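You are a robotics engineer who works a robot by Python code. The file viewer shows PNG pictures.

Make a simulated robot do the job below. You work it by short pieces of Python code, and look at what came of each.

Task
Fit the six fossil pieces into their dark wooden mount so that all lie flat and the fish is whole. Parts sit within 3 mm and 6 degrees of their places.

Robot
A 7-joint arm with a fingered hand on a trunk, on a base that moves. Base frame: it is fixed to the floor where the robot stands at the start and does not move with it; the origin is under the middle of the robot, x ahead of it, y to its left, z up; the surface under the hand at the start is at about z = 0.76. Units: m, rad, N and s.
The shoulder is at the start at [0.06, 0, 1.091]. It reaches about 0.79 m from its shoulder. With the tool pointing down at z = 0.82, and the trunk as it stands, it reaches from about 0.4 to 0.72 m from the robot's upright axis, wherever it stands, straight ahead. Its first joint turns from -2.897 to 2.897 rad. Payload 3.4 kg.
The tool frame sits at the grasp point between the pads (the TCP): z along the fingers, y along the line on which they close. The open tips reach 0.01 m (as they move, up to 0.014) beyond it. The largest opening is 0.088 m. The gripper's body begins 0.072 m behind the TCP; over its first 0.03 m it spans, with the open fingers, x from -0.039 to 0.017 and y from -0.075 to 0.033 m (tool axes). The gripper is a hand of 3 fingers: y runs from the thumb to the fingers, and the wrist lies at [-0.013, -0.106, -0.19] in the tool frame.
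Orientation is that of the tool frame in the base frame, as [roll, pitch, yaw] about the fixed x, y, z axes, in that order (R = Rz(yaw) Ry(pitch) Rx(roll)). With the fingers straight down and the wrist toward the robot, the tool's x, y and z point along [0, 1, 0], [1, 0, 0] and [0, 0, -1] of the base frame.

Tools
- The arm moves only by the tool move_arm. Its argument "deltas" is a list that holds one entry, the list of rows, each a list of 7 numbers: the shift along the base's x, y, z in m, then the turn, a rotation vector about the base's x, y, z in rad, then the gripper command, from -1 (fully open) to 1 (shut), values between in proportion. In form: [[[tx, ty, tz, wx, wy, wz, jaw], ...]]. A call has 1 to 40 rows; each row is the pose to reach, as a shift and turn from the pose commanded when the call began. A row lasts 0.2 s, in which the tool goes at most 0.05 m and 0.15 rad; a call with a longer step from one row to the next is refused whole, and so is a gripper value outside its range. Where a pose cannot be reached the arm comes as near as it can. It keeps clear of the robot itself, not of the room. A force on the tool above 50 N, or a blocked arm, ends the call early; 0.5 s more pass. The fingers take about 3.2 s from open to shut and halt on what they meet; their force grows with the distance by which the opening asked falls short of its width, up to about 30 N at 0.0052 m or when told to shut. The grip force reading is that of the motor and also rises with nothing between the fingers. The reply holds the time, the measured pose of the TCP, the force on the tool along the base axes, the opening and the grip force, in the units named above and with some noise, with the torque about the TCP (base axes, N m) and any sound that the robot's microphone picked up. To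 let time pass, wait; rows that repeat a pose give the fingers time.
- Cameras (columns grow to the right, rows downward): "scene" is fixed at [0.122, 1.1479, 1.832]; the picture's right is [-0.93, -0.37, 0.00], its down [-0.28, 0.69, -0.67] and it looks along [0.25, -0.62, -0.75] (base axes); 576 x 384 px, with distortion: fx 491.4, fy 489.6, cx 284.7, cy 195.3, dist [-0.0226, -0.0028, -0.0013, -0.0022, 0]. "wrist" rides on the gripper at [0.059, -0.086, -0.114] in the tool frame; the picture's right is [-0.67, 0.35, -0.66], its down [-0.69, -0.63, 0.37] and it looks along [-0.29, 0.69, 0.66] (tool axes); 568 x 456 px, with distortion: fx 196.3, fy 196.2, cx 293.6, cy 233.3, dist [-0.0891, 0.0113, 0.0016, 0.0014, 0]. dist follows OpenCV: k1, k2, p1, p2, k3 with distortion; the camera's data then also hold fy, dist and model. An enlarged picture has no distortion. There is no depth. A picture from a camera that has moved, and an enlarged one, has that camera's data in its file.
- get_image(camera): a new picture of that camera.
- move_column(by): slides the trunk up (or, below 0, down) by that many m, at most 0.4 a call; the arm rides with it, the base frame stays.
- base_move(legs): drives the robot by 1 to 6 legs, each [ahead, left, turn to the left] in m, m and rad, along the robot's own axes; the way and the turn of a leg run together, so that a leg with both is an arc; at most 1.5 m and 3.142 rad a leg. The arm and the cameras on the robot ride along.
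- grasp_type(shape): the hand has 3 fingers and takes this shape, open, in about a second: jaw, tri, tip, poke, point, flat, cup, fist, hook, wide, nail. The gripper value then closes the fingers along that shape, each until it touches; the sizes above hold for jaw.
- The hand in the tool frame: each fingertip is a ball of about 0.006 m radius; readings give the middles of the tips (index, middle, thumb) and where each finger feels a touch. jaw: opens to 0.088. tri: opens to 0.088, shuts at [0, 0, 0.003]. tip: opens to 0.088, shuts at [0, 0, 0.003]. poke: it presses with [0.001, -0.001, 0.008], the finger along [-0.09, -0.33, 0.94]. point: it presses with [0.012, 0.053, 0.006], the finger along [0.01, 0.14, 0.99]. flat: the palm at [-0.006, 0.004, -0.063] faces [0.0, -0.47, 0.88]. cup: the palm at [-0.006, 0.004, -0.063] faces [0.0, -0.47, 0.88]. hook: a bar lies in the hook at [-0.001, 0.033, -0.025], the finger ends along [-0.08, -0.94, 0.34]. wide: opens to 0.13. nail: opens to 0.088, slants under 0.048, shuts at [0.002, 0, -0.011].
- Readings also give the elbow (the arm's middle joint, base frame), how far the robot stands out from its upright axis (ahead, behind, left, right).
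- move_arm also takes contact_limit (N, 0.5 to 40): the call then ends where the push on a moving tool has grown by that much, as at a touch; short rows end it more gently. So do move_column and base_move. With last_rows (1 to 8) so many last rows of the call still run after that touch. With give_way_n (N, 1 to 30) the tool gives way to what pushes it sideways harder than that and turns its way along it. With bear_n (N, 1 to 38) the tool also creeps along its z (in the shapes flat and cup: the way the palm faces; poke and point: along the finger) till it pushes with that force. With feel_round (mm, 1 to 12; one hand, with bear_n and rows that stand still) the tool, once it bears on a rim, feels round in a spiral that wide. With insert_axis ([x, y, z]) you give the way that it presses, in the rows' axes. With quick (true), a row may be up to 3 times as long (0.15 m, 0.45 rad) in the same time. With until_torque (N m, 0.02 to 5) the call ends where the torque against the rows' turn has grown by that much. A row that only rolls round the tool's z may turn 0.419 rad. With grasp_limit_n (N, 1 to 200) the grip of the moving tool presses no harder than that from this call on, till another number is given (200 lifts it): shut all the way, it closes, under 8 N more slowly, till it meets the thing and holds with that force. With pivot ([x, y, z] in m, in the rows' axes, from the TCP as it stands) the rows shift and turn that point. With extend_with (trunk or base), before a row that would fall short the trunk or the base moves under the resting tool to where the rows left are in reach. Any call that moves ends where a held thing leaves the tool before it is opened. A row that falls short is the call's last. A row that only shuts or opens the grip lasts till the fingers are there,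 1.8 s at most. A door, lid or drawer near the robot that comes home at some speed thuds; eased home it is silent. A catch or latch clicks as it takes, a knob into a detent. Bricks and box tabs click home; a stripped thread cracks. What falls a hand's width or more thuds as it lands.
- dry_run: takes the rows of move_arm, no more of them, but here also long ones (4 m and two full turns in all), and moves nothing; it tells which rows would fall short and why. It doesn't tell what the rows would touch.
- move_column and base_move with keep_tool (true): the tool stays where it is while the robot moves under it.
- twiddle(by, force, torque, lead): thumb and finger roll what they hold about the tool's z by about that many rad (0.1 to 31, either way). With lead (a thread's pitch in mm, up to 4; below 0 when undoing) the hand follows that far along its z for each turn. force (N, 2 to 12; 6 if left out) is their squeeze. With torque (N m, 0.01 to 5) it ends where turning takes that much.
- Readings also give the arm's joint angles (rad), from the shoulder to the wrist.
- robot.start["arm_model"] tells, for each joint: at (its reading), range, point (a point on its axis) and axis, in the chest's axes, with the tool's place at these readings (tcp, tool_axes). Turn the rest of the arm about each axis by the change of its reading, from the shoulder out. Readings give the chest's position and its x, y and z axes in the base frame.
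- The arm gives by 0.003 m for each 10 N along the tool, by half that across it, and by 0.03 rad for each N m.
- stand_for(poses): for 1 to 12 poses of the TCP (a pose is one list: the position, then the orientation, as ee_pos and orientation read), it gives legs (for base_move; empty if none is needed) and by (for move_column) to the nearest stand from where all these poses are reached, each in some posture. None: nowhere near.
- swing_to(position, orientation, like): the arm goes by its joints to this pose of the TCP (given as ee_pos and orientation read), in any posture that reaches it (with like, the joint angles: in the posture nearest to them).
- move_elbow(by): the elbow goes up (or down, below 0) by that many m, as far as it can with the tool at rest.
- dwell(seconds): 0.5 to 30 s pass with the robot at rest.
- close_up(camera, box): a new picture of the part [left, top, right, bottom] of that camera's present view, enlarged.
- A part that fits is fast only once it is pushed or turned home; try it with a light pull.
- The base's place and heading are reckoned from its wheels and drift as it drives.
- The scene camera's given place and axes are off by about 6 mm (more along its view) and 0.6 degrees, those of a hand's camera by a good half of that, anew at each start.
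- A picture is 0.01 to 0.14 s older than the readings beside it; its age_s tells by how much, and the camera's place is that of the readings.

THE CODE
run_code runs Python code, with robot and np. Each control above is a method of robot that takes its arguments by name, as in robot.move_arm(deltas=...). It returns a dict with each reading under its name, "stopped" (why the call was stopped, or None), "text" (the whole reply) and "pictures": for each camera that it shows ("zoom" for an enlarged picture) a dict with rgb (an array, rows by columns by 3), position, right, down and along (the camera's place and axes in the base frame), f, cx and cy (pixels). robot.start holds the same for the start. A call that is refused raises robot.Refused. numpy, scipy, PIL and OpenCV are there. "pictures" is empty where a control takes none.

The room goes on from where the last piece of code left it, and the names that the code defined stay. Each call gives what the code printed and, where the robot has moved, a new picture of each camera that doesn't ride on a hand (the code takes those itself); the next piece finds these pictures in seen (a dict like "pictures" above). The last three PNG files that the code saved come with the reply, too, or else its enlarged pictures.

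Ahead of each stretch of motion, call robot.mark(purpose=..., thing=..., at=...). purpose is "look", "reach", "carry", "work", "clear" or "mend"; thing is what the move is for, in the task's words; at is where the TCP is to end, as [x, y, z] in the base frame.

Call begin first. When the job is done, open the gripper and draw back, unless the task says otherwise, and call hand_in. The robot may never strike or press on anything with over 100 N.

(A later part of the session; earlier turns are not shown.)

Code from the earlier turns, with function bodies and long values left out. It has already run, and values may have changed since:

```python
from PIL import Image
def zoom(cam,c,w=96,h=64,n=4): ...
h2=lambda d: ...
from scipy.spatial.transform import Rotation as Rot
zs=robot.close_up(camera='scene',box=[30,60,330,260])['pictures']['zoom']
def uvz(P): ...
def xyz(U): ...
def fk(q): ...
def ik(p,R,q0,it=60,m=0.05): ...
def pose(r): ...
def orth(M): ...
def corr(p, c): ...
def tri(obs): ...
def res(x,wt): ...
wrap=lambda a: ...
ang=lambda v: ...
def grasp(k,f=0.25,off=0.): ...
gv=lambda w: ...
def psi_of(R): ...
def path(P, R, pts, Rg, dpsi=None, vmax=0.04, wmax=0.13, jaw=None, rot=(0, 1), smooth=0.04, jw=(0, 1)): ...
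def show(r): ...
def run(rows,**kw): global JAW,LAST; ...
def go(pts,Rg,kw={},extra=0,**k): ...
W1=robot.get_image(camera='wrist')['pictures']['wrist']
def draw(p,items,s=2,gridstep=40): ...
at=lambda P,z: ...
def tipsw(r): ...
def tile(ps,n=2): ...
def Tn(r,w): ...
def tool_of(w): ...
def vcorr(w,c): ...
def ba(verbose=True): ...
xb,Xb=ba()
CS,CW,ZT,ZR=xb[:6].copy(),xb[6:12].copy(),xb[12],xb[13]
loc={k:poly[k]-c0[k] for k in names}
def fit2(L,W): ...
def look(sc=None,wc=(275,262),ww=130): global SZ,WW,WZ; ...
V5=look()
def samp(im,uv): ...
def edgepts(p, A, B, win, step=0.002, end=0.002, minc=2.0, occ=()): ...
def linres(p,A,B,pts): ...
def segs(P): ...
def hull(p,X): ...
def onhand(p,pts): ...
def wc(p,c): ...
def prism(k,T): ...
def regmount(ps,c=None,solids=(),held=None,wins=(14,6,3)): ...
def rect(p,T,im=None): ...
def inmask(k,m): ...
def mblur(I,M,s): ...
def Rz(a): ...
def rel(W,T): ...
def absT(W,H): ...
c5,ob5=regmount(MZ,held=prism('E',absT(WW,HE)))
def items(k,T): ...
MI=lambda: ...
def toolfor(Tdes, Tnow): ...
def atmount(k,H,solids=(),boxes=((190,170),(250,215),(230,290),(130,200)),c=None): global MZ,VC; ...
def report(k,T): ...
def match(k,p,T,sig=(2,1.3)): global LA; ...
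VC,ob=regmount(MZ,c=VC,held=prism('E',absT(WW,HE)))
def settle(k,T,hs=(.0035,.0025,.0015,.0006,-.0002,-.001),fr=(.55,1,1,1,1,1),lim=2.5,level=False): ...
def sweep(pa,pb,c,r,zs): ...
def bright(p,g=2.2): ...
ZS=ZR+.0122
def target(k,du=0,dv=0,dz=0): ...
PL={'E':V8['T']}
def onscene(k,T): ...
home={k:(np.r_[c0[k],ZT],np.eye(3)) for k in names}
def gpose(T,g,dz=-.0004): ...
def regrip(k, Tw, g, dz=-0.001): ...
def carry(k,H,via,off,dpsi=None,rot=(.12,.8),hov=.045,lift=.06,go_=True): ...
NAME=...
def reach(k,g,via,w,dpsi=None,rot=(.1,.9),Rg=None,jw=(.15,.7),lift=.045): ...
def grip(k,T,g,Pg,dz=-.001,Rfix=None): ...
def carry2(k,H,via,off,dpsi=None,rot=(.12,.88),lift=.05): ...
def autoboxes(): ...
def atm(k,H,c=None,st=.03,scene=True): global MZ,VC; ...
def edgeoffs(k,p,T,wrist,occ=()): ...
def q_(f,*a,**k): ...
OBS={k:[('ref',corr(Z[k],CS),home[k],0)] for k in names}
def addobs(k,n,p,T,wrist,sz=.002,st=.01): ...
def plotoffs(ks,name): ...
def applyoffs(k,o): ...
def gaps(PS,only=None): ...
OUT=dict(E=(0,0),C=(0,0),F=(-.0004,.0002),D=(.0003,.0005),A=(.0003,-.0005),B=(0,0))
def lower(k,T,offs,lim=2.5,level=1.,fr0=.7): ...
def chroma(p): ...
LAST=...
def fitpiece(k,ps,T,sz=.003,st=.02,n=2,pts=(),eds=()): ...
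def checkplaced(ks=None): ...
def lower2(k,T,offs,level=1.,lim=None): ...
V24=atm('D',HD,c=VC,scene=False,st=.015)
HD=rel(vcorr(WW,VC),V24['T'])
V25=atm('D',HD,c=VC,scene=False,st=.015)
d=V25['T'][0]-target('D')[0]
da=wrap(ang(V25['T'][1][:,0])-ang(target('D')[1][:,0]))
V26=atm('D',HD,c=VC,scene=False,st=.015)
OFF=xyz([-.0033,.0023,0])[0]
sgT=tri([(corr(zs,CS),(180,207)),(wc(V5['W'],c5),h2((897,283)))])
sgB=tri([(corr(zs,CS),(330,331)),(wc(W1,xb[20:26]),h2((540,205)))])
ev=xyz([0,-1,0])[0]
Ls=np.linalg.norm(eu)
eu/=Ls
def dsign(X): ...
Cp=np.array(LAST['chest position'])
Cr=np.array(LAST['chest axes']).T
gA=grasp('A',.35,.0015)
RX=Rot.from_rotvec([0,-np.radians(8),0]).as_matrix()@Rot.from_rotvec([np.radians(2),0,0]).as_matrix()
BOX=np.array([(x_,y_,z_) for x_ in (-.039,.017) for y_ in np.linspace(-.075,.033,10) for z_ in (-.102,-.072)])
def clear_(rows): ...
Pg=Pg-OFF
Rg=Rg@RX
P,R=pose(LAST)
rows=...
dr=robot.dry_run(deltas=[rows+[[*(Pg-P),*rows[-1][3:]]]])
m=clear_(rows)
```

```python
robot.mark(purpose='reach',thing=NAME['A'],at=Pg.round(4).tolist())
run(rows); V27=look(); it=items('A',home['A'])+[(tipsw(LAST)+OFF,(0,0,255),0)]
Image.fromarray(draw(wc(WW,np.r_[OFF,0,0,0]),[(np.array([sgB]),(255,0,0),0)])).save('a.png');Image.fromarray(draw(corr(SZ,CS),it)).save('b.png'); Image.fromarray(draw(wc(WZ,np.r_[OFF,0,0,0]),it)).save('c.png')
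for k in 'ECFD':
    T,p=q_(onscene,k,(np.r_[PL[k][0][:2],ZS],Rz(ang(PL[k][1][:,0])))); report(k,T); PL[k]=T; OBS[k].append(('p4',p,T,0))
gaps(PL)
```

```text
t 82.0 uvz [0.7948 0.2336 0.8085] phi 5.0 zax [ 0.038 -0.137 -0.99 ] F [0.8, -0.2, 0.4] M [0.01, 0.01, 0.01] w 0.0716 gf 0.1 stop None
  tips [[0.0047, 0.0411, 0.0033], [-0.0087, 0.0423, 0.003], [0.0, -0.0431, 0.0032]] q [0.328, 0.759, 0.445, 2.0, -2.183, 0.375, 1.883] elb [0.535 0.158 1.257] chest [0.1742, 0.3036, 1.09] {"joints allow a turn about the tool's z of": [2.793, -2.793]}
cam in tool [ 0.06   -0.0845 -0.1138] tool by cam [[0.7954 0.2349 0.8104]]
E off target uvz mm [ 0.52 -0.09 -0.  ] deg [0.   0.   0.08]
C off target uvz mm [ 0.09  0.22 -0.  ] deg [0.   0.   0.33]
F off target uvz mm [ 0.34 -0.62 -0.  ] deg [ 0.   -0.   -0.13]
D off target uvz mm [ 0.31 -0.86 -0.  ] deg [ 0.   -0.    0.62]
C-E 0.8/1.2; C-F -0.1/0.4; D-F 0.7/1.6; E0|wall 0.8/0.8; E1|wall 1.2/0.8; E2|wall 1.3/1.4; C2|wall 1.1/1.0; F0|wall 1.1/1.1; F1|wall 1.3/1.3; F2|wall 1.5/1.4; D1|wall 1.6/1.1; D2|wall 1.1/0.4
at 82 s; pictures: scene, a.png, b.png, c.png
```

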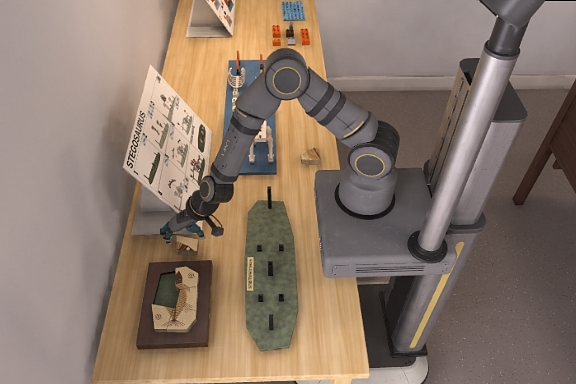

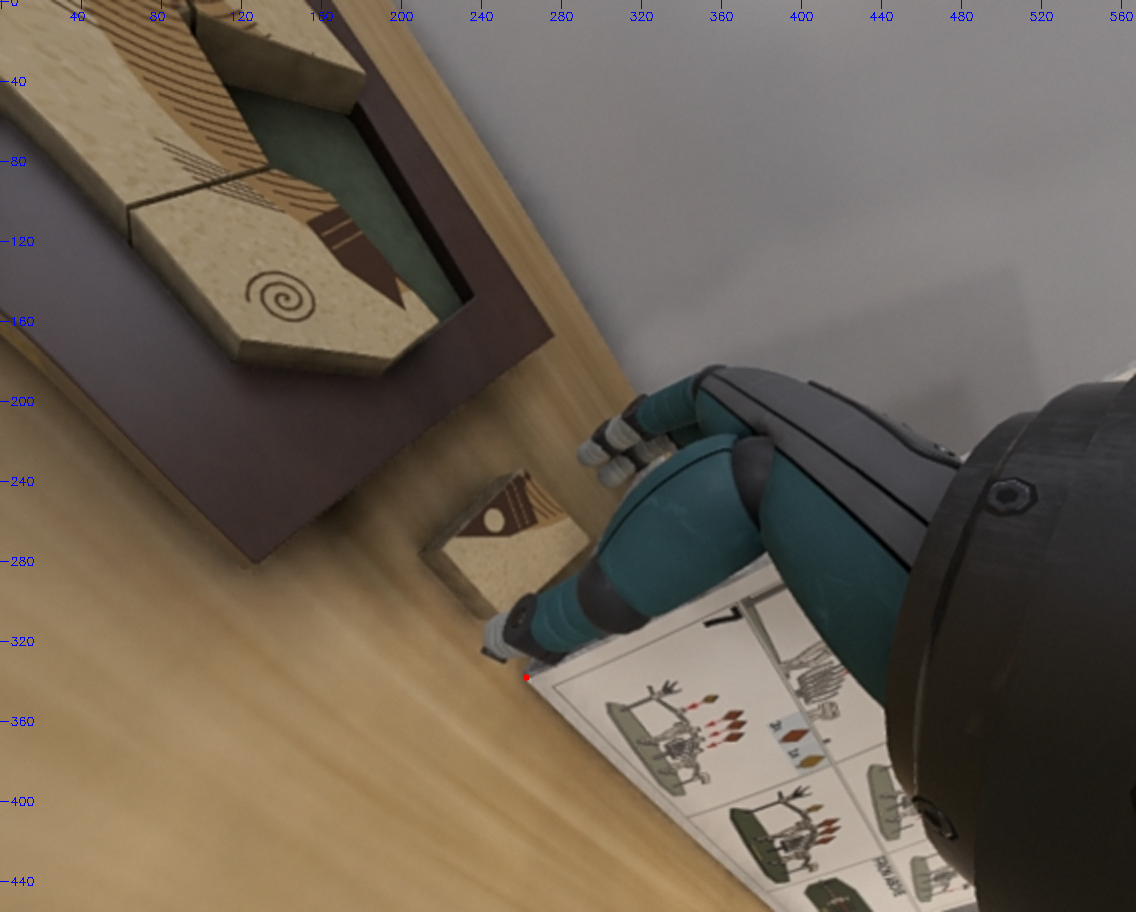

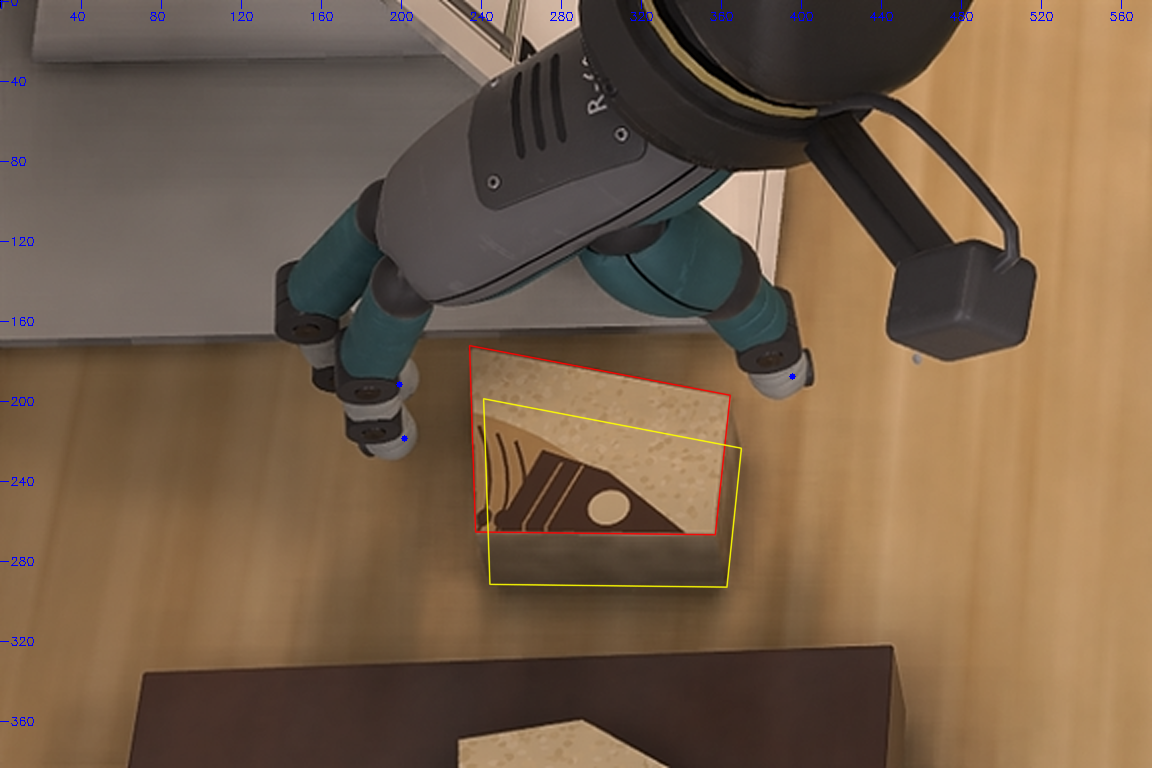

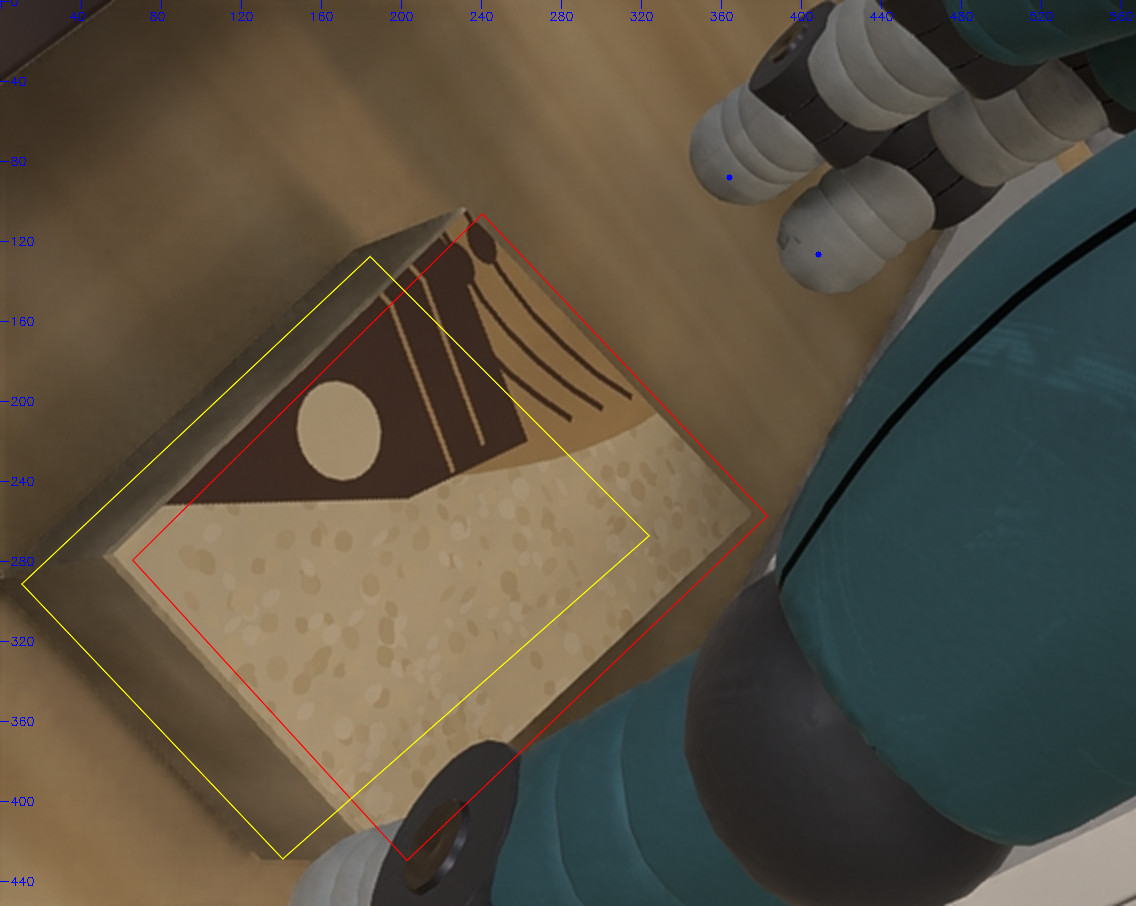

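```python
TA=(home['A'][0]+xyz([.002,0,0])[0],np.eye(3))
addobs('A','27w',corr(WZ,CW),TA,1)
HA,V28=grip('A',TA,gA,Pg,dz=-.0013,Rfix=RX)
print((at(loc['A'],0)@HA[1].T+HA[0]).round(4))
```

```text
A ncc [0.99] d uvz mm [-0.51 -0.07  0.86] rot deg [ 0.02  0.05 -0.15] rms 0.03
[[0.7967792  0.23231258 0.78209925]] [[0.79439088 0.23329431 0.78129486]]
t 84.8 uvz [0.7963 0.2334 0.7814] phi 5.0 zax [ 0.038 -0.137 -0.99 ] F [0.0, 0.1, -0.5] M [-0.03, -0.06, -0.04] w 0.0503 gf 13.4 stop None
  tips [[0.0057, 0.0305, 0.003], [-0.009, 0.0307, 0.0035], [0.0002, -0.0318, 0.0032]] q [0.356, 0.862, 0.469, 1.969, -2.292, 0.433, 1.939] elb [0.549 0.147 1.236] chest [0.1743, 0.3035, 1.09] {'mean force': [0.05, -0.01, 0.1], 'touch': [[0.0059, 0.0266, 0.0038], [-0.0085, 0.0267, 0.003], [0.0008, -0.0284, 0.0036]], "joints allow a turn about the tool's z of": [2.618, -2.618]}
cam in tool [ 0.0596 -0.0866 -0.1128] tool by cam [[0.795  0.2341 0.7825]]
A ncc [0.99] d uvz mm [-1.11 -0.76 -1.02] rot deg [0.03 0.07 0.29] rms 0.03
[-0.00185199  0.00038412 -0.00071485]
[[-0.0337  0.0282  0.0029]
 [-0.0132 -0.0298  0.0018]
 [ 0.0241 -0.0266 -0.0035]
 [ 0.0173  0.0254 -0.0042]]
at 85 s; pictures: scene, b.png, c.png
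```

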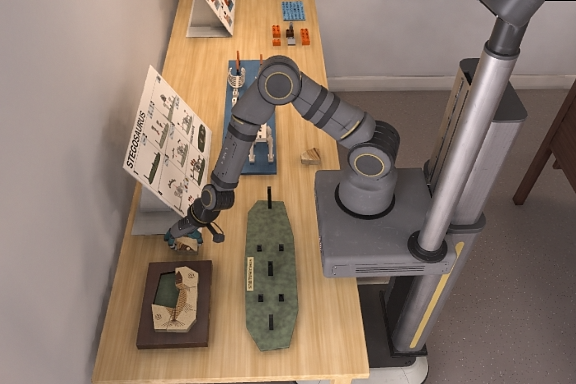

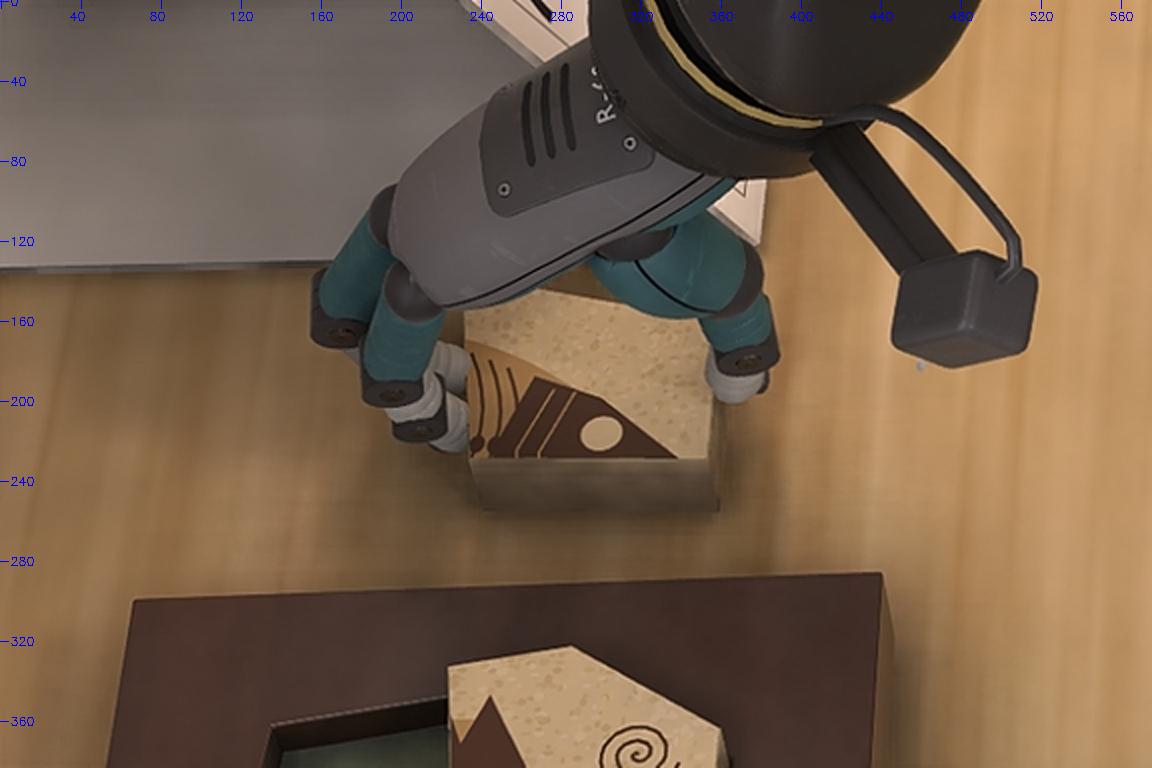

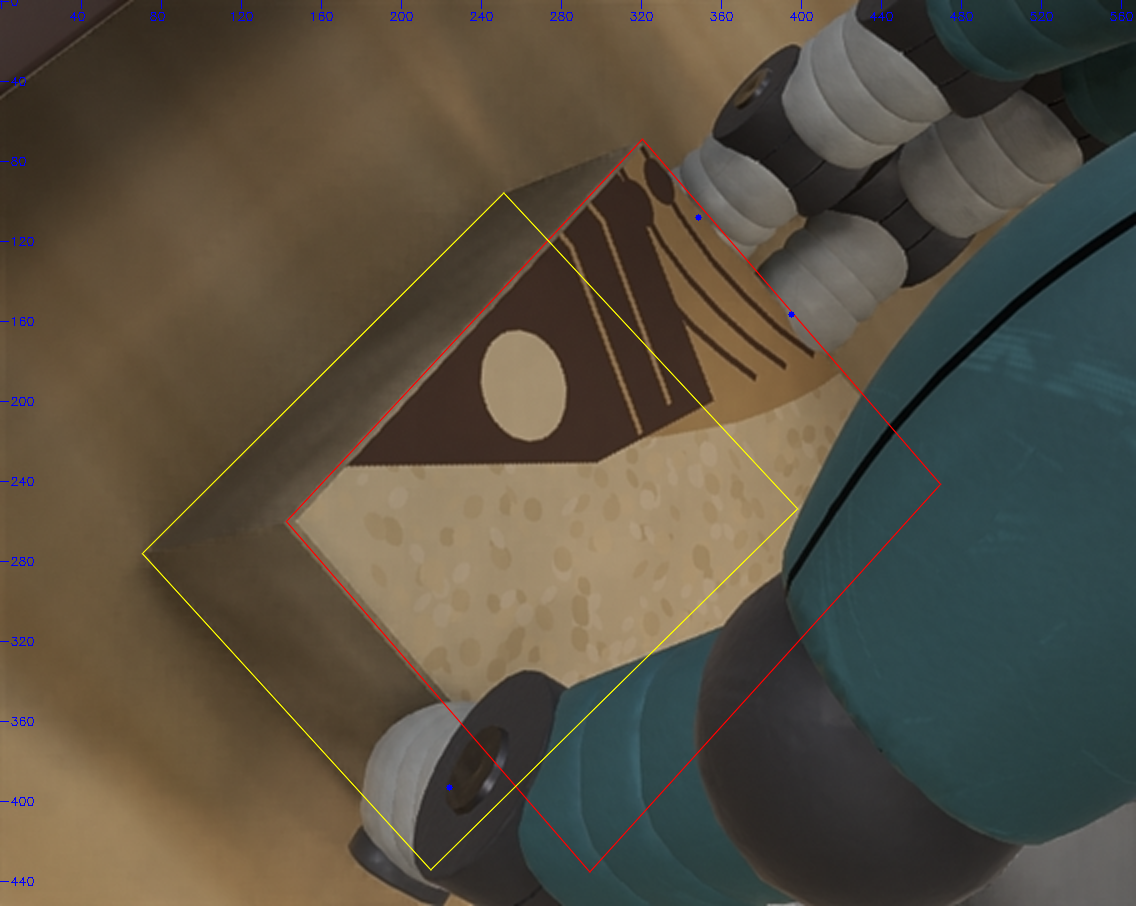

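```python
OUT['A']=(.0003,-.0003); gaps({**PL,'A':target('A')},'A'); gaps({**PL,'A':target('A',0,.007)},'A'); gaps({**PL,'A':target('A'),'B':target('B')},'B')
OFF=xyz([-.0026,.0012,0])[0]
T=absT(WW,HA); T=(T[0]+OFF+(pose(LAST)[0]-tool_of(WW)[0]),T[1])
Pg,Rg=toolfor(target('A',0,.008,.030),T); P,R=pose(LAST); Pe=toolfor(target('A'),T)[0]
rows=path(P,R,[P+xyz([0,.006,.062])[0],xyz([.805,.30,.862])[0],Pg+[0,0,.025],Pg],Rg,vmax=.03,rot=(.22,.93),smooth=.03)
full=rows+[[*(Pe-P),*rows[-1][3:]]]
dr=robot.dry_run(deltas=[full]); print(len(rows),uvz(Pg),dr['text']); clear_(full); m=clear_(full[3:])
if 'every row' in dr['text'] and m>.012:
    robot.mark(purpose='carry',thing=NAME['A'],at=Pe.round(4).tolist()); r=run(rows)
    V29=atm('A',HA,scene=False,st=.015); checkplaced('EC')
    it=MI()+items('A',V29['T'])
    Image.fromarray(draw(zoom('scene',(165,215),150,100),[])).save('a.png'); Image.fromarray(draw(corr(SZ,CS),it)).save('b.png'); Image.fromarray(draw(wc(WZ,VC),it+items('E',PL['E']))).save('c.png')
```

```text
A-E 0.2/0.4; A0|wall 0.5/0.6; A1|wall 0.8/0.8
A-E 1.1/1.3; A0|wall 1.1/1.1; A1|wall 7.7/7.7
A-B 1.2/1.2; B-E 0.6/-0.2; B-C 0.8/0.4; B-F 0.6/0.5; B-D 0.4/-0.1; B5|wall 1.2/0.8
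18 [[0.83129919 0.35904555 0.83080227]] every row is in reach
fingertips at the last pose, as now bent (base frame): [[0.602, 0.672, 0.797], [0.613, 0.682, 0.799], [0.644, 0.626, 0.8]]
clearance wrist,flange,cam,body,finger,piece [0.028 0.052 0.05  0.023 0.038 0.007] [18  0 18  0  1  0]
clearance wrist,flange,cam,body,finger,piece [0.028 0.055 0.05  0.048 0.052 0.02 ] [15 15 15  0  0  0]
t 88.9 uvz [0.8316 0.36   0.8312] phi 104.6 zax [ 0.14   0.062 -0.988] F [0.5, -0.2, -1.4] M [0.02, -0.01, -0.01] w 0.0491 gf 13.6 stop None
  tips [[0.0044, 0.0294, 0.0036], [-0.0087, 0.0298, 0.0032], [0.001, -0.0322, 0.0021]] q [-0.051, 1.035, 0.073, 1.213, -2.452, -0.991, 0.937] elb [0.58  0.223 1.192] chest [0.1754, 0.304, 1.0905] {'touch': [[0.0039, 0.0261, 0.0031], [-0.009, 0.0262, 0.0032], [0.0005, -0.0286, 0.0025]], "joints allow a turn about the tool's z of": [0.873, -0.698]}
cam in tool [ 0.0578 -0.0863 -0.1128] tool by cam [[0.833  0.3594 0.8326]]
view corr uvz mm [-3.35  2.47 -0.45] rot [-1.8  4.2  9.1] {7: (137, 0.1), 10: (41, 0.0), 8: (349, 0.1), 9: (161, -0.0), 6: (8, 1.4), 0: (6, 2.0)}
A ncc [0.98] d uvz mm [ 0.32 -0.58 -0.09] rot deg [-0.26  0.49 -0.92] rms 0.02
A off target uvz mm [ 1.23  9.03 31.3 ] deg [-0.41  0.23 -0.73]
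E ncc [0.97] d uvz mm [ 0.06  0.45 -0.  ] rot deg [-0.    0.    0.05] rms 0.04
C ncc [0.97] d uvz mm [-0.04  0.11 -0.  ] rot deg [-0.    0.    0.12] rms 0.03
at 89 s; pictures: scene, a.png, b.png, c.png
```

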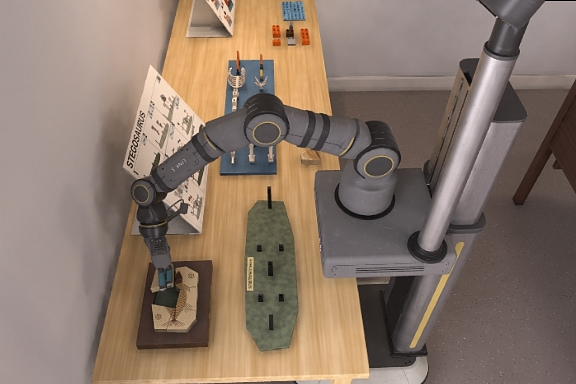

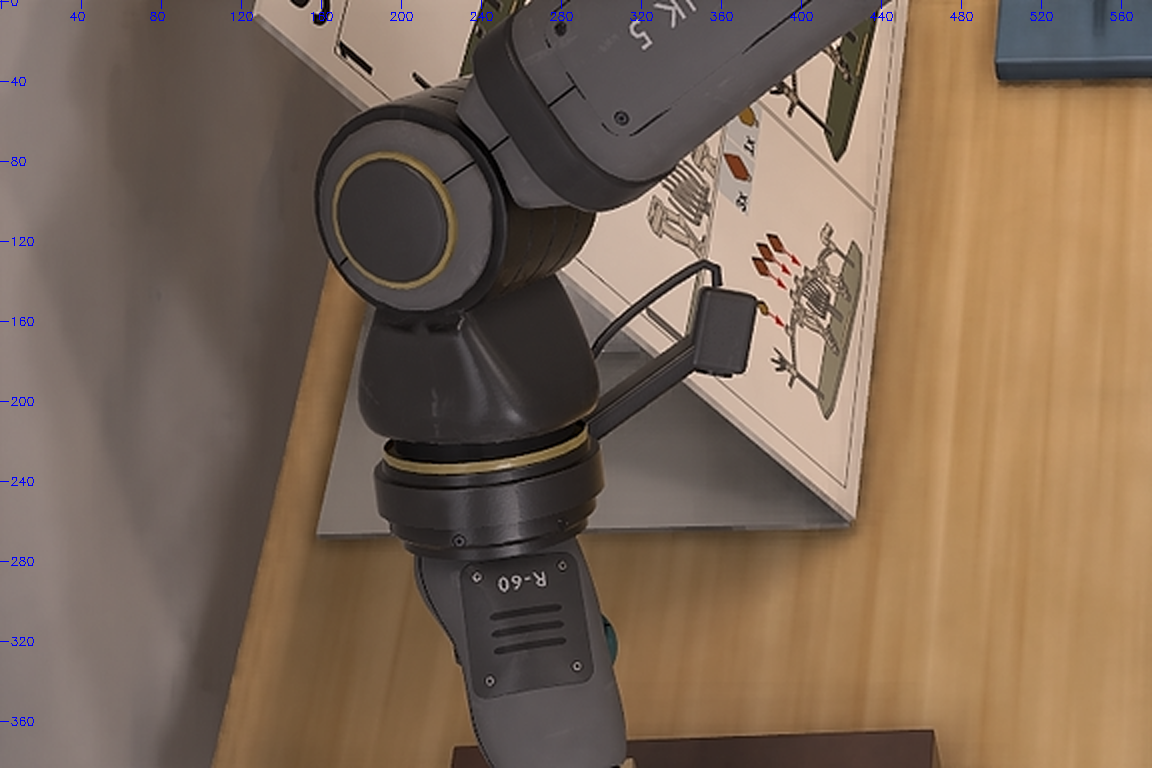

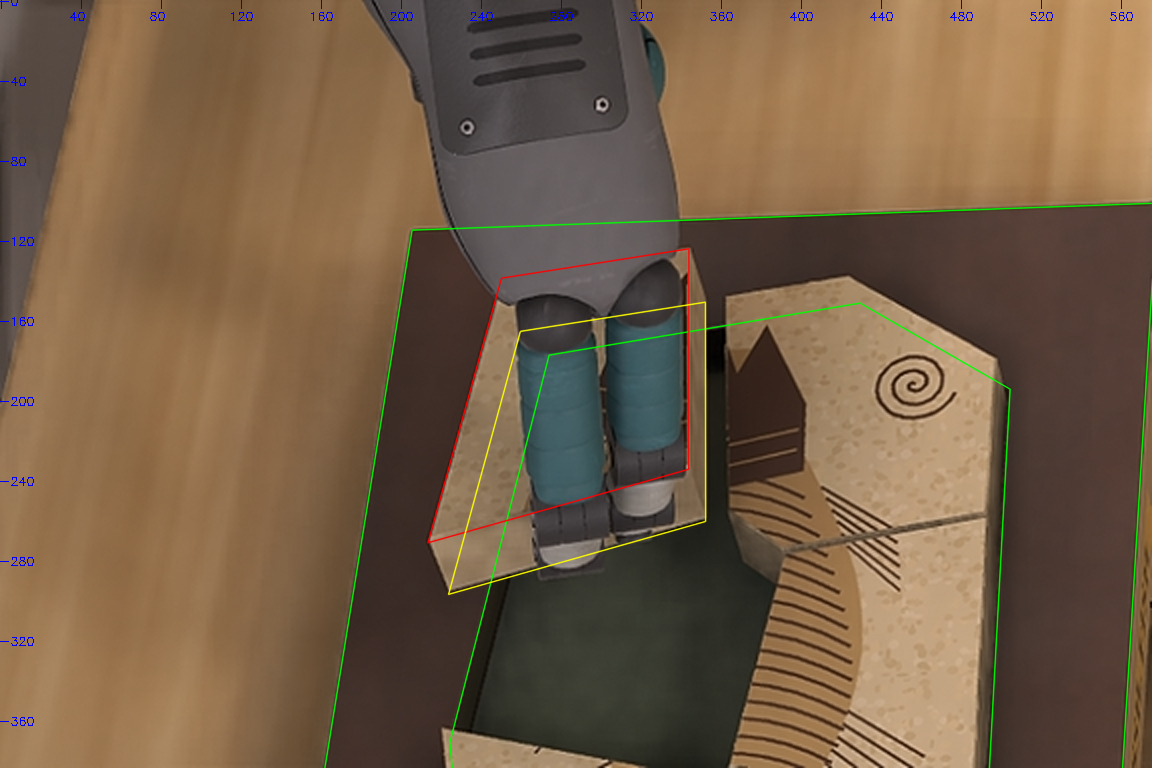

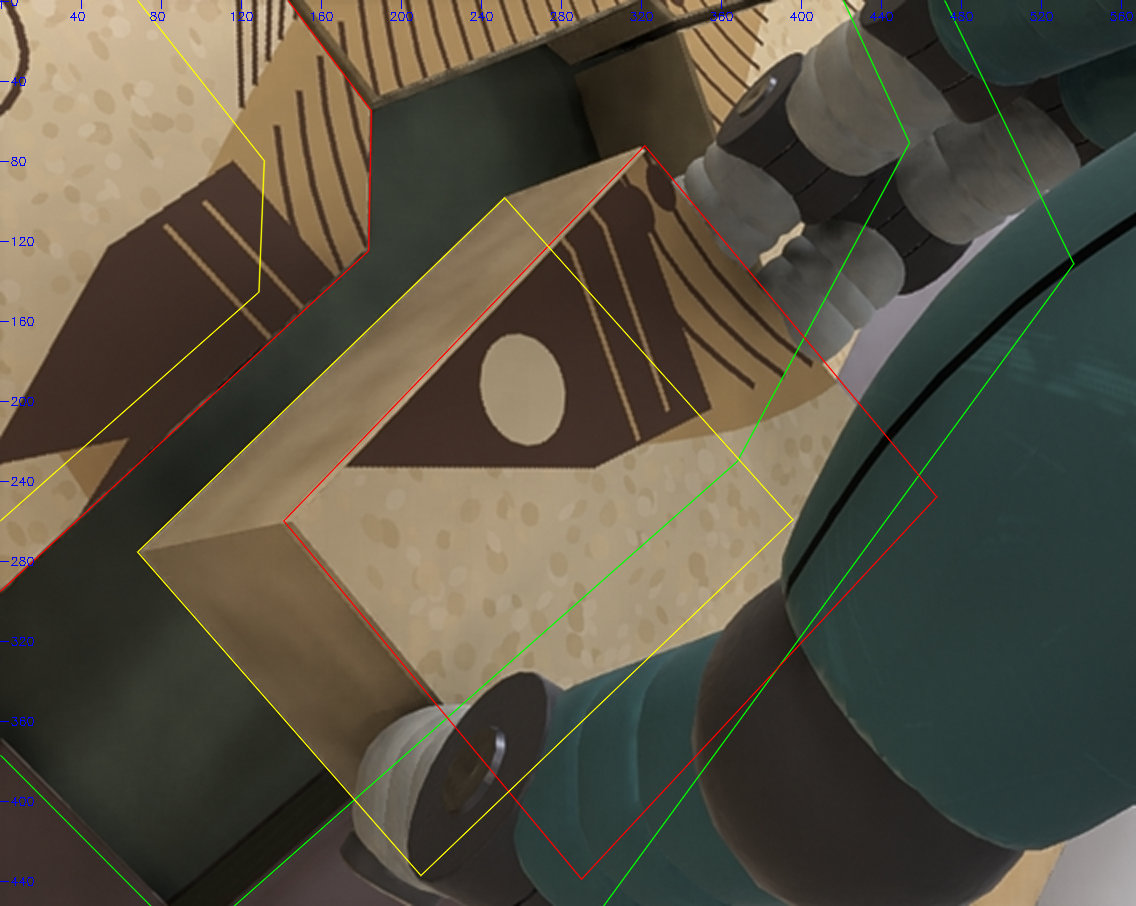

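```python
HA=rel(vcorr(WW,VC),V29['T']); OBS['A'].append(('29w',wc(WZ,VC),V29['T'],1)); OFF=VC[:3]*[1,1,0]
r=lower('A',V29['T'],[(0,8,29),(0,8,25),(0,8,21),(0,8,16.5),(0,7.5,12),(0,6.5,8),(0,5,5)],lim=3,level=.7)
V30=atm('A',HA,c=VC,scene=False,st=.015); checkplaced('EC'); gaps({**PL,'A':V30['T']},'A')
it=MI()+items('A',V30['T'])
Image.fromarray(draw(corr(SZ,CS),it)).save('b.png'); Image.fromarray(draw(wc(WZ,VC),[])).save('c.png')
```

```text
t 90.8 uvz [0.8308 0.3558 0.8065] phi 105.1 zax [ 0.134  0.07  -0.989] F [0.1, 0.0, -0.9] M [-0.01, -0.01, 0.01] w 0.0488 gf 13.8 stop None
  tips [[0.0056, 0.0294, 0.003], [-0.0087, 0.0298, 0.0032], [0.0001, -0.0322, 0.0019]] q [-0.04, 1.101, 0.077, 1.192, -2.435, -0.97, 0.887] elb [0.586 0.222 1.178] chest [0.1753, 0.304, 1.0905] {'touch': [[0.004, 0.0256, 0.005], [-0.0089, 0.0269, 0.0037], [0.0, -0.0284, 0.0023]], "joints allow a turn about the tool's z of": [0.873, -0.698]}
cam in tool [ 0.059  -0.085  -0.1121] tool by cam [[0.831 0.356 0.807]]
view corr uvz mm [-3.03  2.36 -1.2 ] rot [-0.3  3.8  8.3] {7: (115, 0.0), 10: (38, 0.2), 8: (349, 0.1), 9: (116, -0.1)}
A ncc [0.98] d uvz mm [0.12 0.35 0.01] rot deg [-0.37 -0.07  0.76] rms 0.01
A off target uvz mm [-0.31  5.87  4.89] deg [-0.33  0.15  0.52]
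E ncc [0.97] d uvz mm [ 0.07  0.52 -0.  ] rot deg [-0.    0.    0.08] rms 0.03
C ncc [0.97] d uvz mm [-0.11  0.15 -0.  ] rot deg [-0.    0.    0.14] rms 0.03
A-E 0.5/1.1; A0|wall 1.7/1.1; A1|wall 6.7/6.4
at 91 s; pictures: scene, b.png, c.png
```

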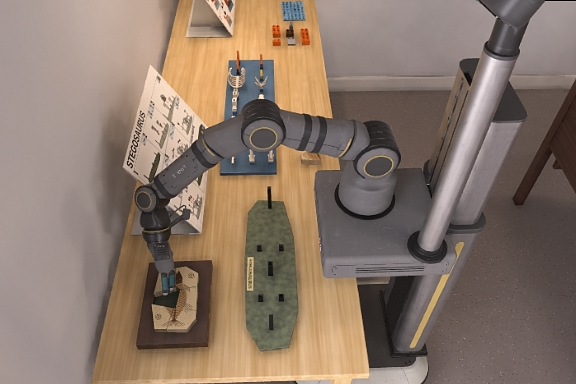

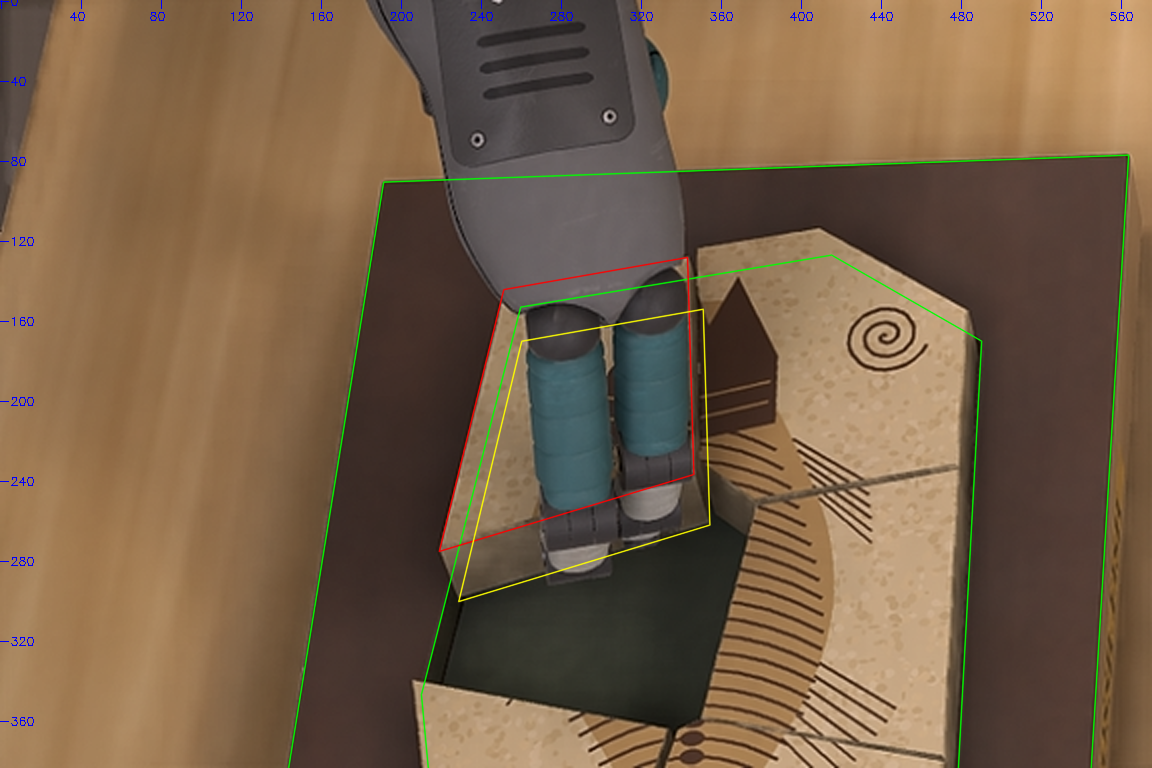

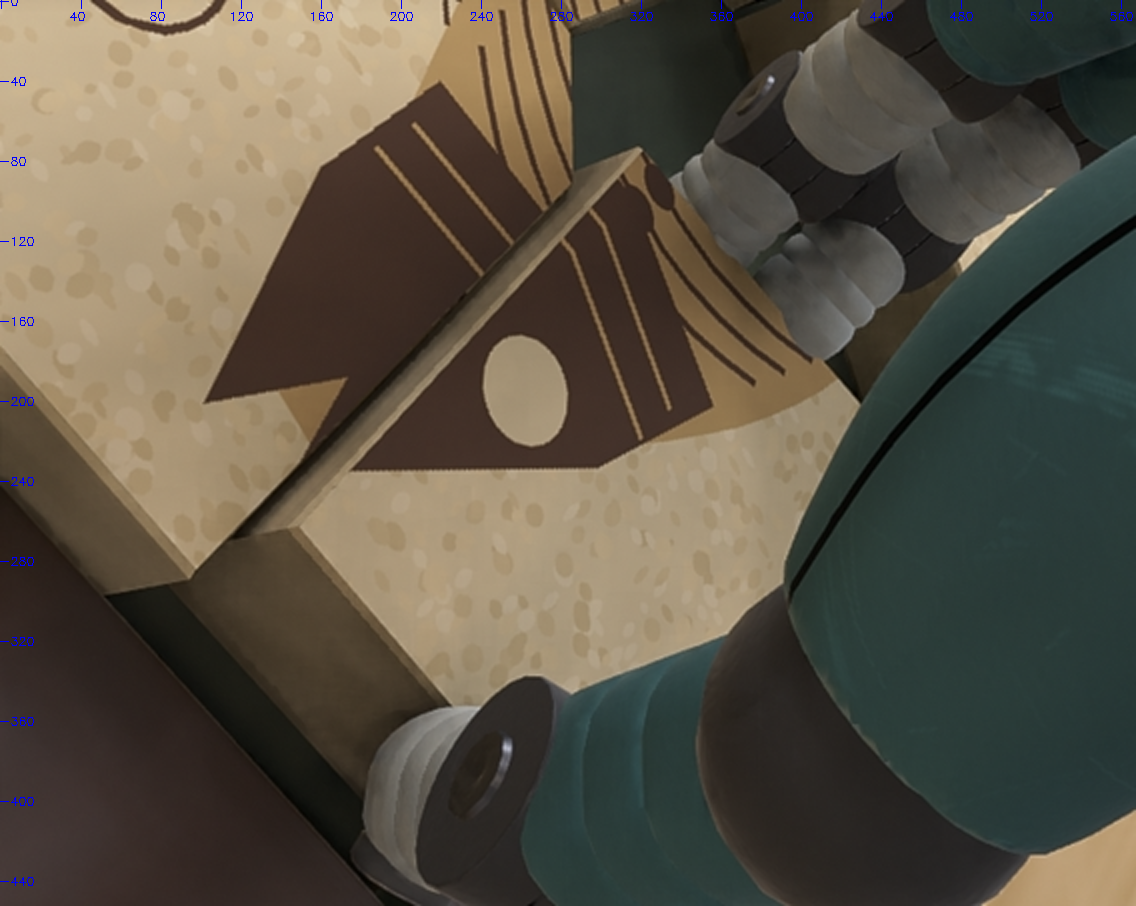

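```python
HA=rel(vcorr(WW,VC),V30['T'])
r=settle('A',V30['T'],hs=(.004,.003,.0018,.0008,-.0001,-.0009),fr=(.5,.9,1,1,1,1),lim=3)
V31=atm('A',HA,c=VC,scene=False,st=.015); checkplaced('E'); gaps({**PL,'A':V31['T']},'A')
d=V31['T'][0]-target('A')[0]; da=wrap(ang(V31['T'][1][:,0])-ang(target('A')[1][:,0]))
if np.abs(uvz(d)).max()<.0007 and abs(da)<.014:
    P,R=pose(LAST); robot.mark(purpose='clear',thing=NAME['A'],at=(P+[0,0,.04]).round(4).tolist())
    r=run([[0,0,0,0,0,0,gv(.064)]])
    V32=atm('A',HA,c=VC,scene=False,st=.015); PL['A']=V32['T']; gaps(PL,'A')
Image.fromarray(draw(corr(SZ,CS),[])).save('b.png'); Image.fromarray(draw(wc(WZ,VC),[])).save('c.png')
```

```text
t 92.3 uvz [0.831  0.3493 0.8005] phi 104.4 zax [ 0.137  0.069 -0.988] F [0.1, 0.9, 1.3] M [0.04, 0.03, -0.02] w 0.0481 gf 14.0 stop None
  tips [[0.0054, 0.0302, 0.0043], [-0.009, 0.0313, 0.0027], [0.0004, -0.032, 0.0024]] q [-0.031, 1.112, 0.073, 1.19, -2.429, -0.965, 0.874] elb [0.585 0.219 1.174] chest [0.1752, 0.3041, 1.0905] {'touch': [[0.0045, 0.0253, 0.0034], [-0.009, 0.0276, 0.0027], [0.0003, -0.0282, 0.002]], "joints allow a turn about the tool's z of": [0.873, -0.698]}
cam in tool [ 0.0587 -0.0853 -0.1128] tool by cam [[0.8309 0.3496 0.8016]]
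view corr uvz mm [-2.76  3.   -0.85] rot [ 4.3 -1.8  6.7] {7: (115, 0.2), 10: (34, -0.0), 8: (363, -0.1), 9: (80, 0.0)}
A ncc [0.98] d uvz mm [-0.1   0.16  0.27] rot deg [-0.1   0.09 -0.02] rms 0.0
A off target uvz mm [-0.24  0.26  0.18] deg [-0.3  -0.2   0.01]
E ncc [0.97] d uvz mm [-0.31  0.31 -0.  ] rot deg [-0.   -0.    0.22] rms 0.04
A-E 0.0/0.2; A0|wall 0.8/0.8; A1|wall 1.0/1.1
t 93.5 uvz [0.8313 0.3495 0.7991] phi 104.4 zax [ 0.137  0.069 -0.988] F [0.4, -0.2, 0.1] M [-0.03, 0.01, 0.0] w 0.0635 gf 0.0 stop None
  tips [[0.005, 0.0382, 0.0032], [-0.0092, 0.0387, 0.003], [-0.0001, -0.0387, 0.0015]] q [-0.031, 1.114, 0.073, 1.189, -2.429, -0.965, 0.874] elb [0.585 0.218 1.176] chest [0.1753, 0.3039, 1.0905] {'mean force': [-0.05, 0.73, 0.42], "joints allow a turn about the tool's z of": [0.873, -0.698]}
cam in tool [ 0.0578 -0.085  -0.1141] tool by cam [[0.8318 0.3501 0.8015]]
view corr uvz mm [-3.58  2.63 -1.55] rot [ 4.3 -2.   8.3] {7: (115, 0.2), 10: (36, -0.0), 8: (362, -0.1), 9: (80, 0.0)}
A ncc [0.99] d uvz mm [-0.22 -0.08  1.07] rot deg [0.08 0.16 0.01] rms 0.01
A off target uvz mm [-0.27  0.13  0.17] deg [-0.17 -0.11  0.03]
A-E -0.1/0.1; A0|wall 0.8/0.8; A1|wall 0.9/1.0
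at 94 s; pictures: scene, b.png, c.png
```

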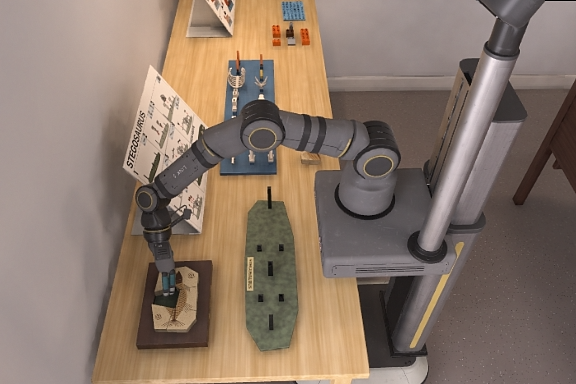

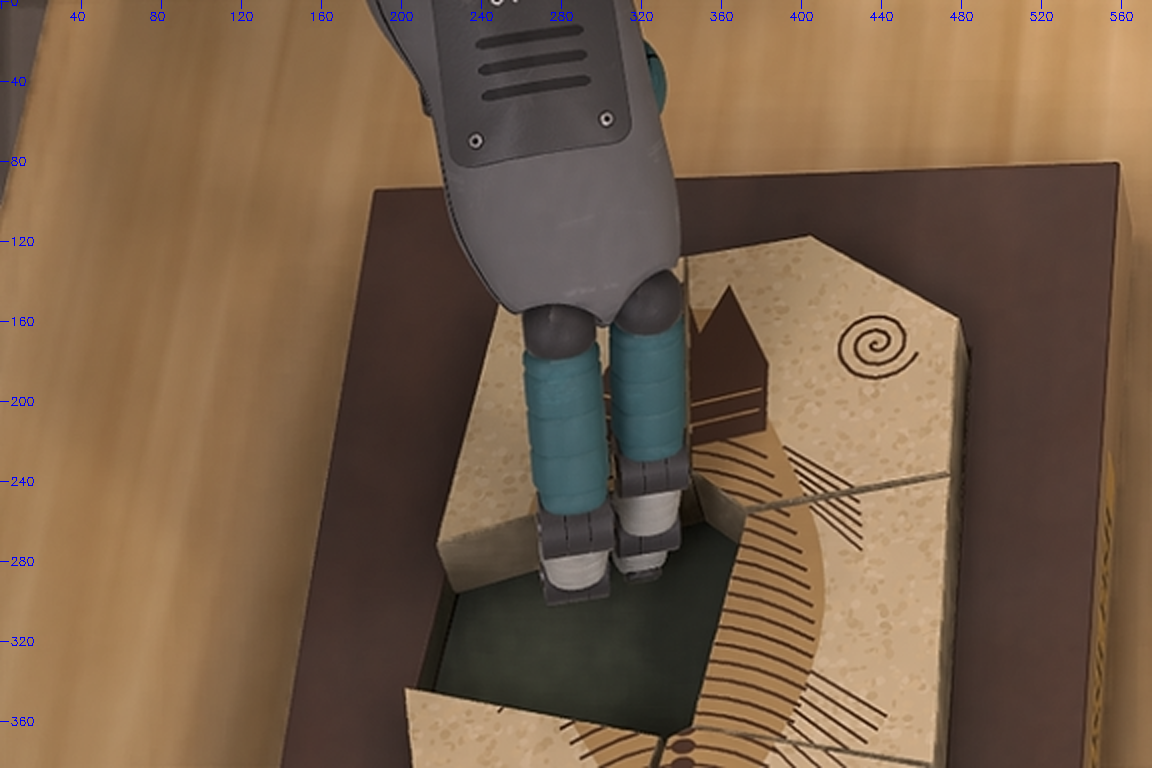

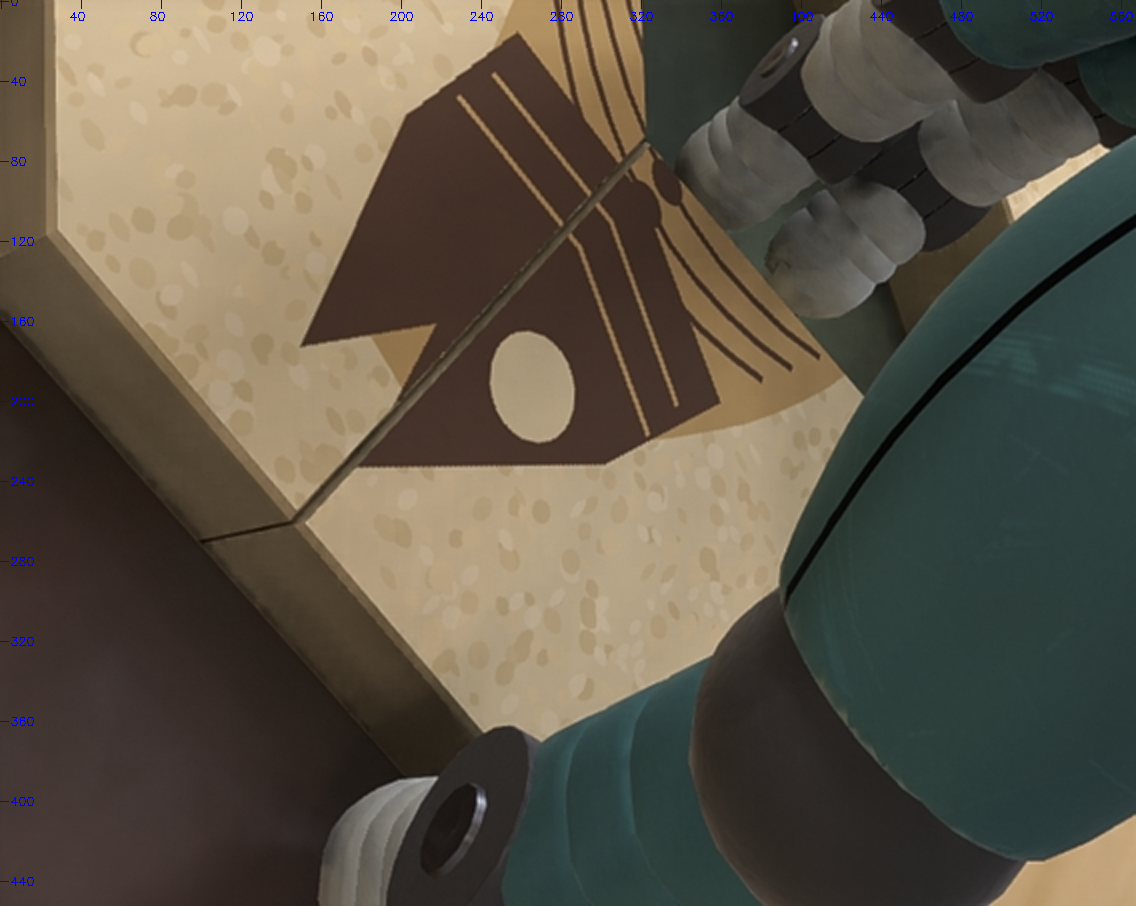

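```python
RXB=Rot.from_rotvec([np.radians(2.5),0,0]).as_matrix()
gB=grasp('B',.25,.0035); print(gB)
OFF=xyz([-.002,.001,0])[0]
TB,p=onscene('B',home['B'])
Pg,Rg=gpose(home['B'],gB,-.001); Pg=Pg-OFF; Rg=Rg@RXB; P,R=pose(LAST)
rows=path(P,R,[P+[0,0,.055],xyz([.70,.25,.925])[0],xyz([.565,.03,.94])[0],xyz([.47,-.08,.935])[0],Pg+[0,0,.08],Pg+[0,0,.028]],Rg,vmax=.04,rot=(.06,.85),smooth=.035,jaw=gv(.076),jw=(.15,.6))
dr=robot.dry_run(deltas=[rows+[[*(Pg-P),*rows[-1][3:]]]]); print(len(rows),dr['text'])
m=clear_(rows)
if m>.015 and 'every row' in dr['text']:
    robot.mark(purpose='reach',thing=NAME['B'],at=Pg.round(4).tolist())
    run(rows); V33=look(); it=items('B',home['B'])+[(tipsw(LAST)+OFF,(0,0,255),0)]
    Image.fromarray(draw(corr(SZ,CS),it)).save('b.png'); Image.fromarray(draw(wc(WZ,np.r_[OFF,0,0,0]),it)).save('c.png')
    for k in 'ECFDA':
        T,p=q_(onscene,k,(np.r_[PL[k][0][:2],ZS],Rz(ang(PL[k][1][:,0])))); report(k,T); PL[k]=T; OBS[k].append(('p5',p,T,0))
    gaps({**PL,'B':target('B')})
    S5=corr(zoom('scene',(175,298),n=8),CS); Image.fromarray(draw(S5,[])).save('a.png')
```

```text
(array([0.00121316, 0.00454468]), np.float64(0.4707868036786137), np.float64(0.059072636069780825), array([15.7, 14.7, 26.7, 21.4]), np.float64(-3.2))
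B ncc [0.99] d uvz mm [-0.02 -0.06 -0.  ] rot deg [ 0.    0.   -0.02] rms 0.0
22 every row is in reach
fingertips at the last pose, as now bent (base frame): [[0.479, 0.108, 0.778], [0.486, 0.096, 0.778], [0.413, 0.068, 0.783]]
clearance wrist,flange,cam,body,finger,piece [0.031 0.055 0.055 0.077 0.146 0.084] [0 0 0 3 8 4]
t 98.7 uvz [ 0.4465 -0.0987  0.8125] phi 4.0 zax [-0.042 -0.02  -0.999] F [0.7, 0.8, 0.0] M [0.01, 0.02, 0.0] w 0.0746 gf 0.1 stop None
  tips [[0.0054, 0.0441, 0.0031], [-0.0089, 0.0436, 0.0028], [-0.0001, -0.0442, 0.0019]] q [1.079, 0.691, -0.48, 2.138, -1.826, -0.939, 0.482] elb [0.417 0.035 1.273] chest [0.173, 0.3022, 1.0902] {"joints allow a turn about the tool's z of": [5.236, -4.538]}
cam in tool [ 0.0601 -0.0867 -0.113 ] tool by cam [[ 0.4451 -0.0978  0.814 ]]
E off target uvz mm [ 0.51 -0.05 -0.  ] deg [0.   0.   0.09]
C off target uvz mm [ 0.06  0.1  -0.  ] deg [0.   0.   0.34]
F off target uvz mm [ 0.37 -0.62 -0.  ] deg [ 0.   -0.   -0.15]
D off target uvz mm [ 0.34 -0.82 -0.  ] deg [0.   0.   0.64]
A off target uvz mm [ 0.13 -0.26 -0.  ] deg [-0.    0.   -0.18]
A-E 0.4/0.4; A-B 1.6/1.5; B-E 0.6/-0.2; B-C 0.8/0.4; C-E 0.7/1.0; C-F -0.0/0.6; B-F 0.6/0.5; B-D 0.5/-0.1; D-F 0.6/1.6; A0|wall 0.3/0.5; A1|wall 0.5/0.6; E0|wall 0.9/0.8; E1|wall 1.3/0.8; E2|wall 1.3/1.4; C2|wall 1.1/1.0; F0|wall 1.1/1.2; F1|wall 1.3/1.3; F2|wall 1.5/1.4; D1|wall 1.6/1.1; D2|wall 1.0/0.3; B5|wall 1.2/0.8
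at 99 s; pictures: scene, b.png, c.png, a.png
```

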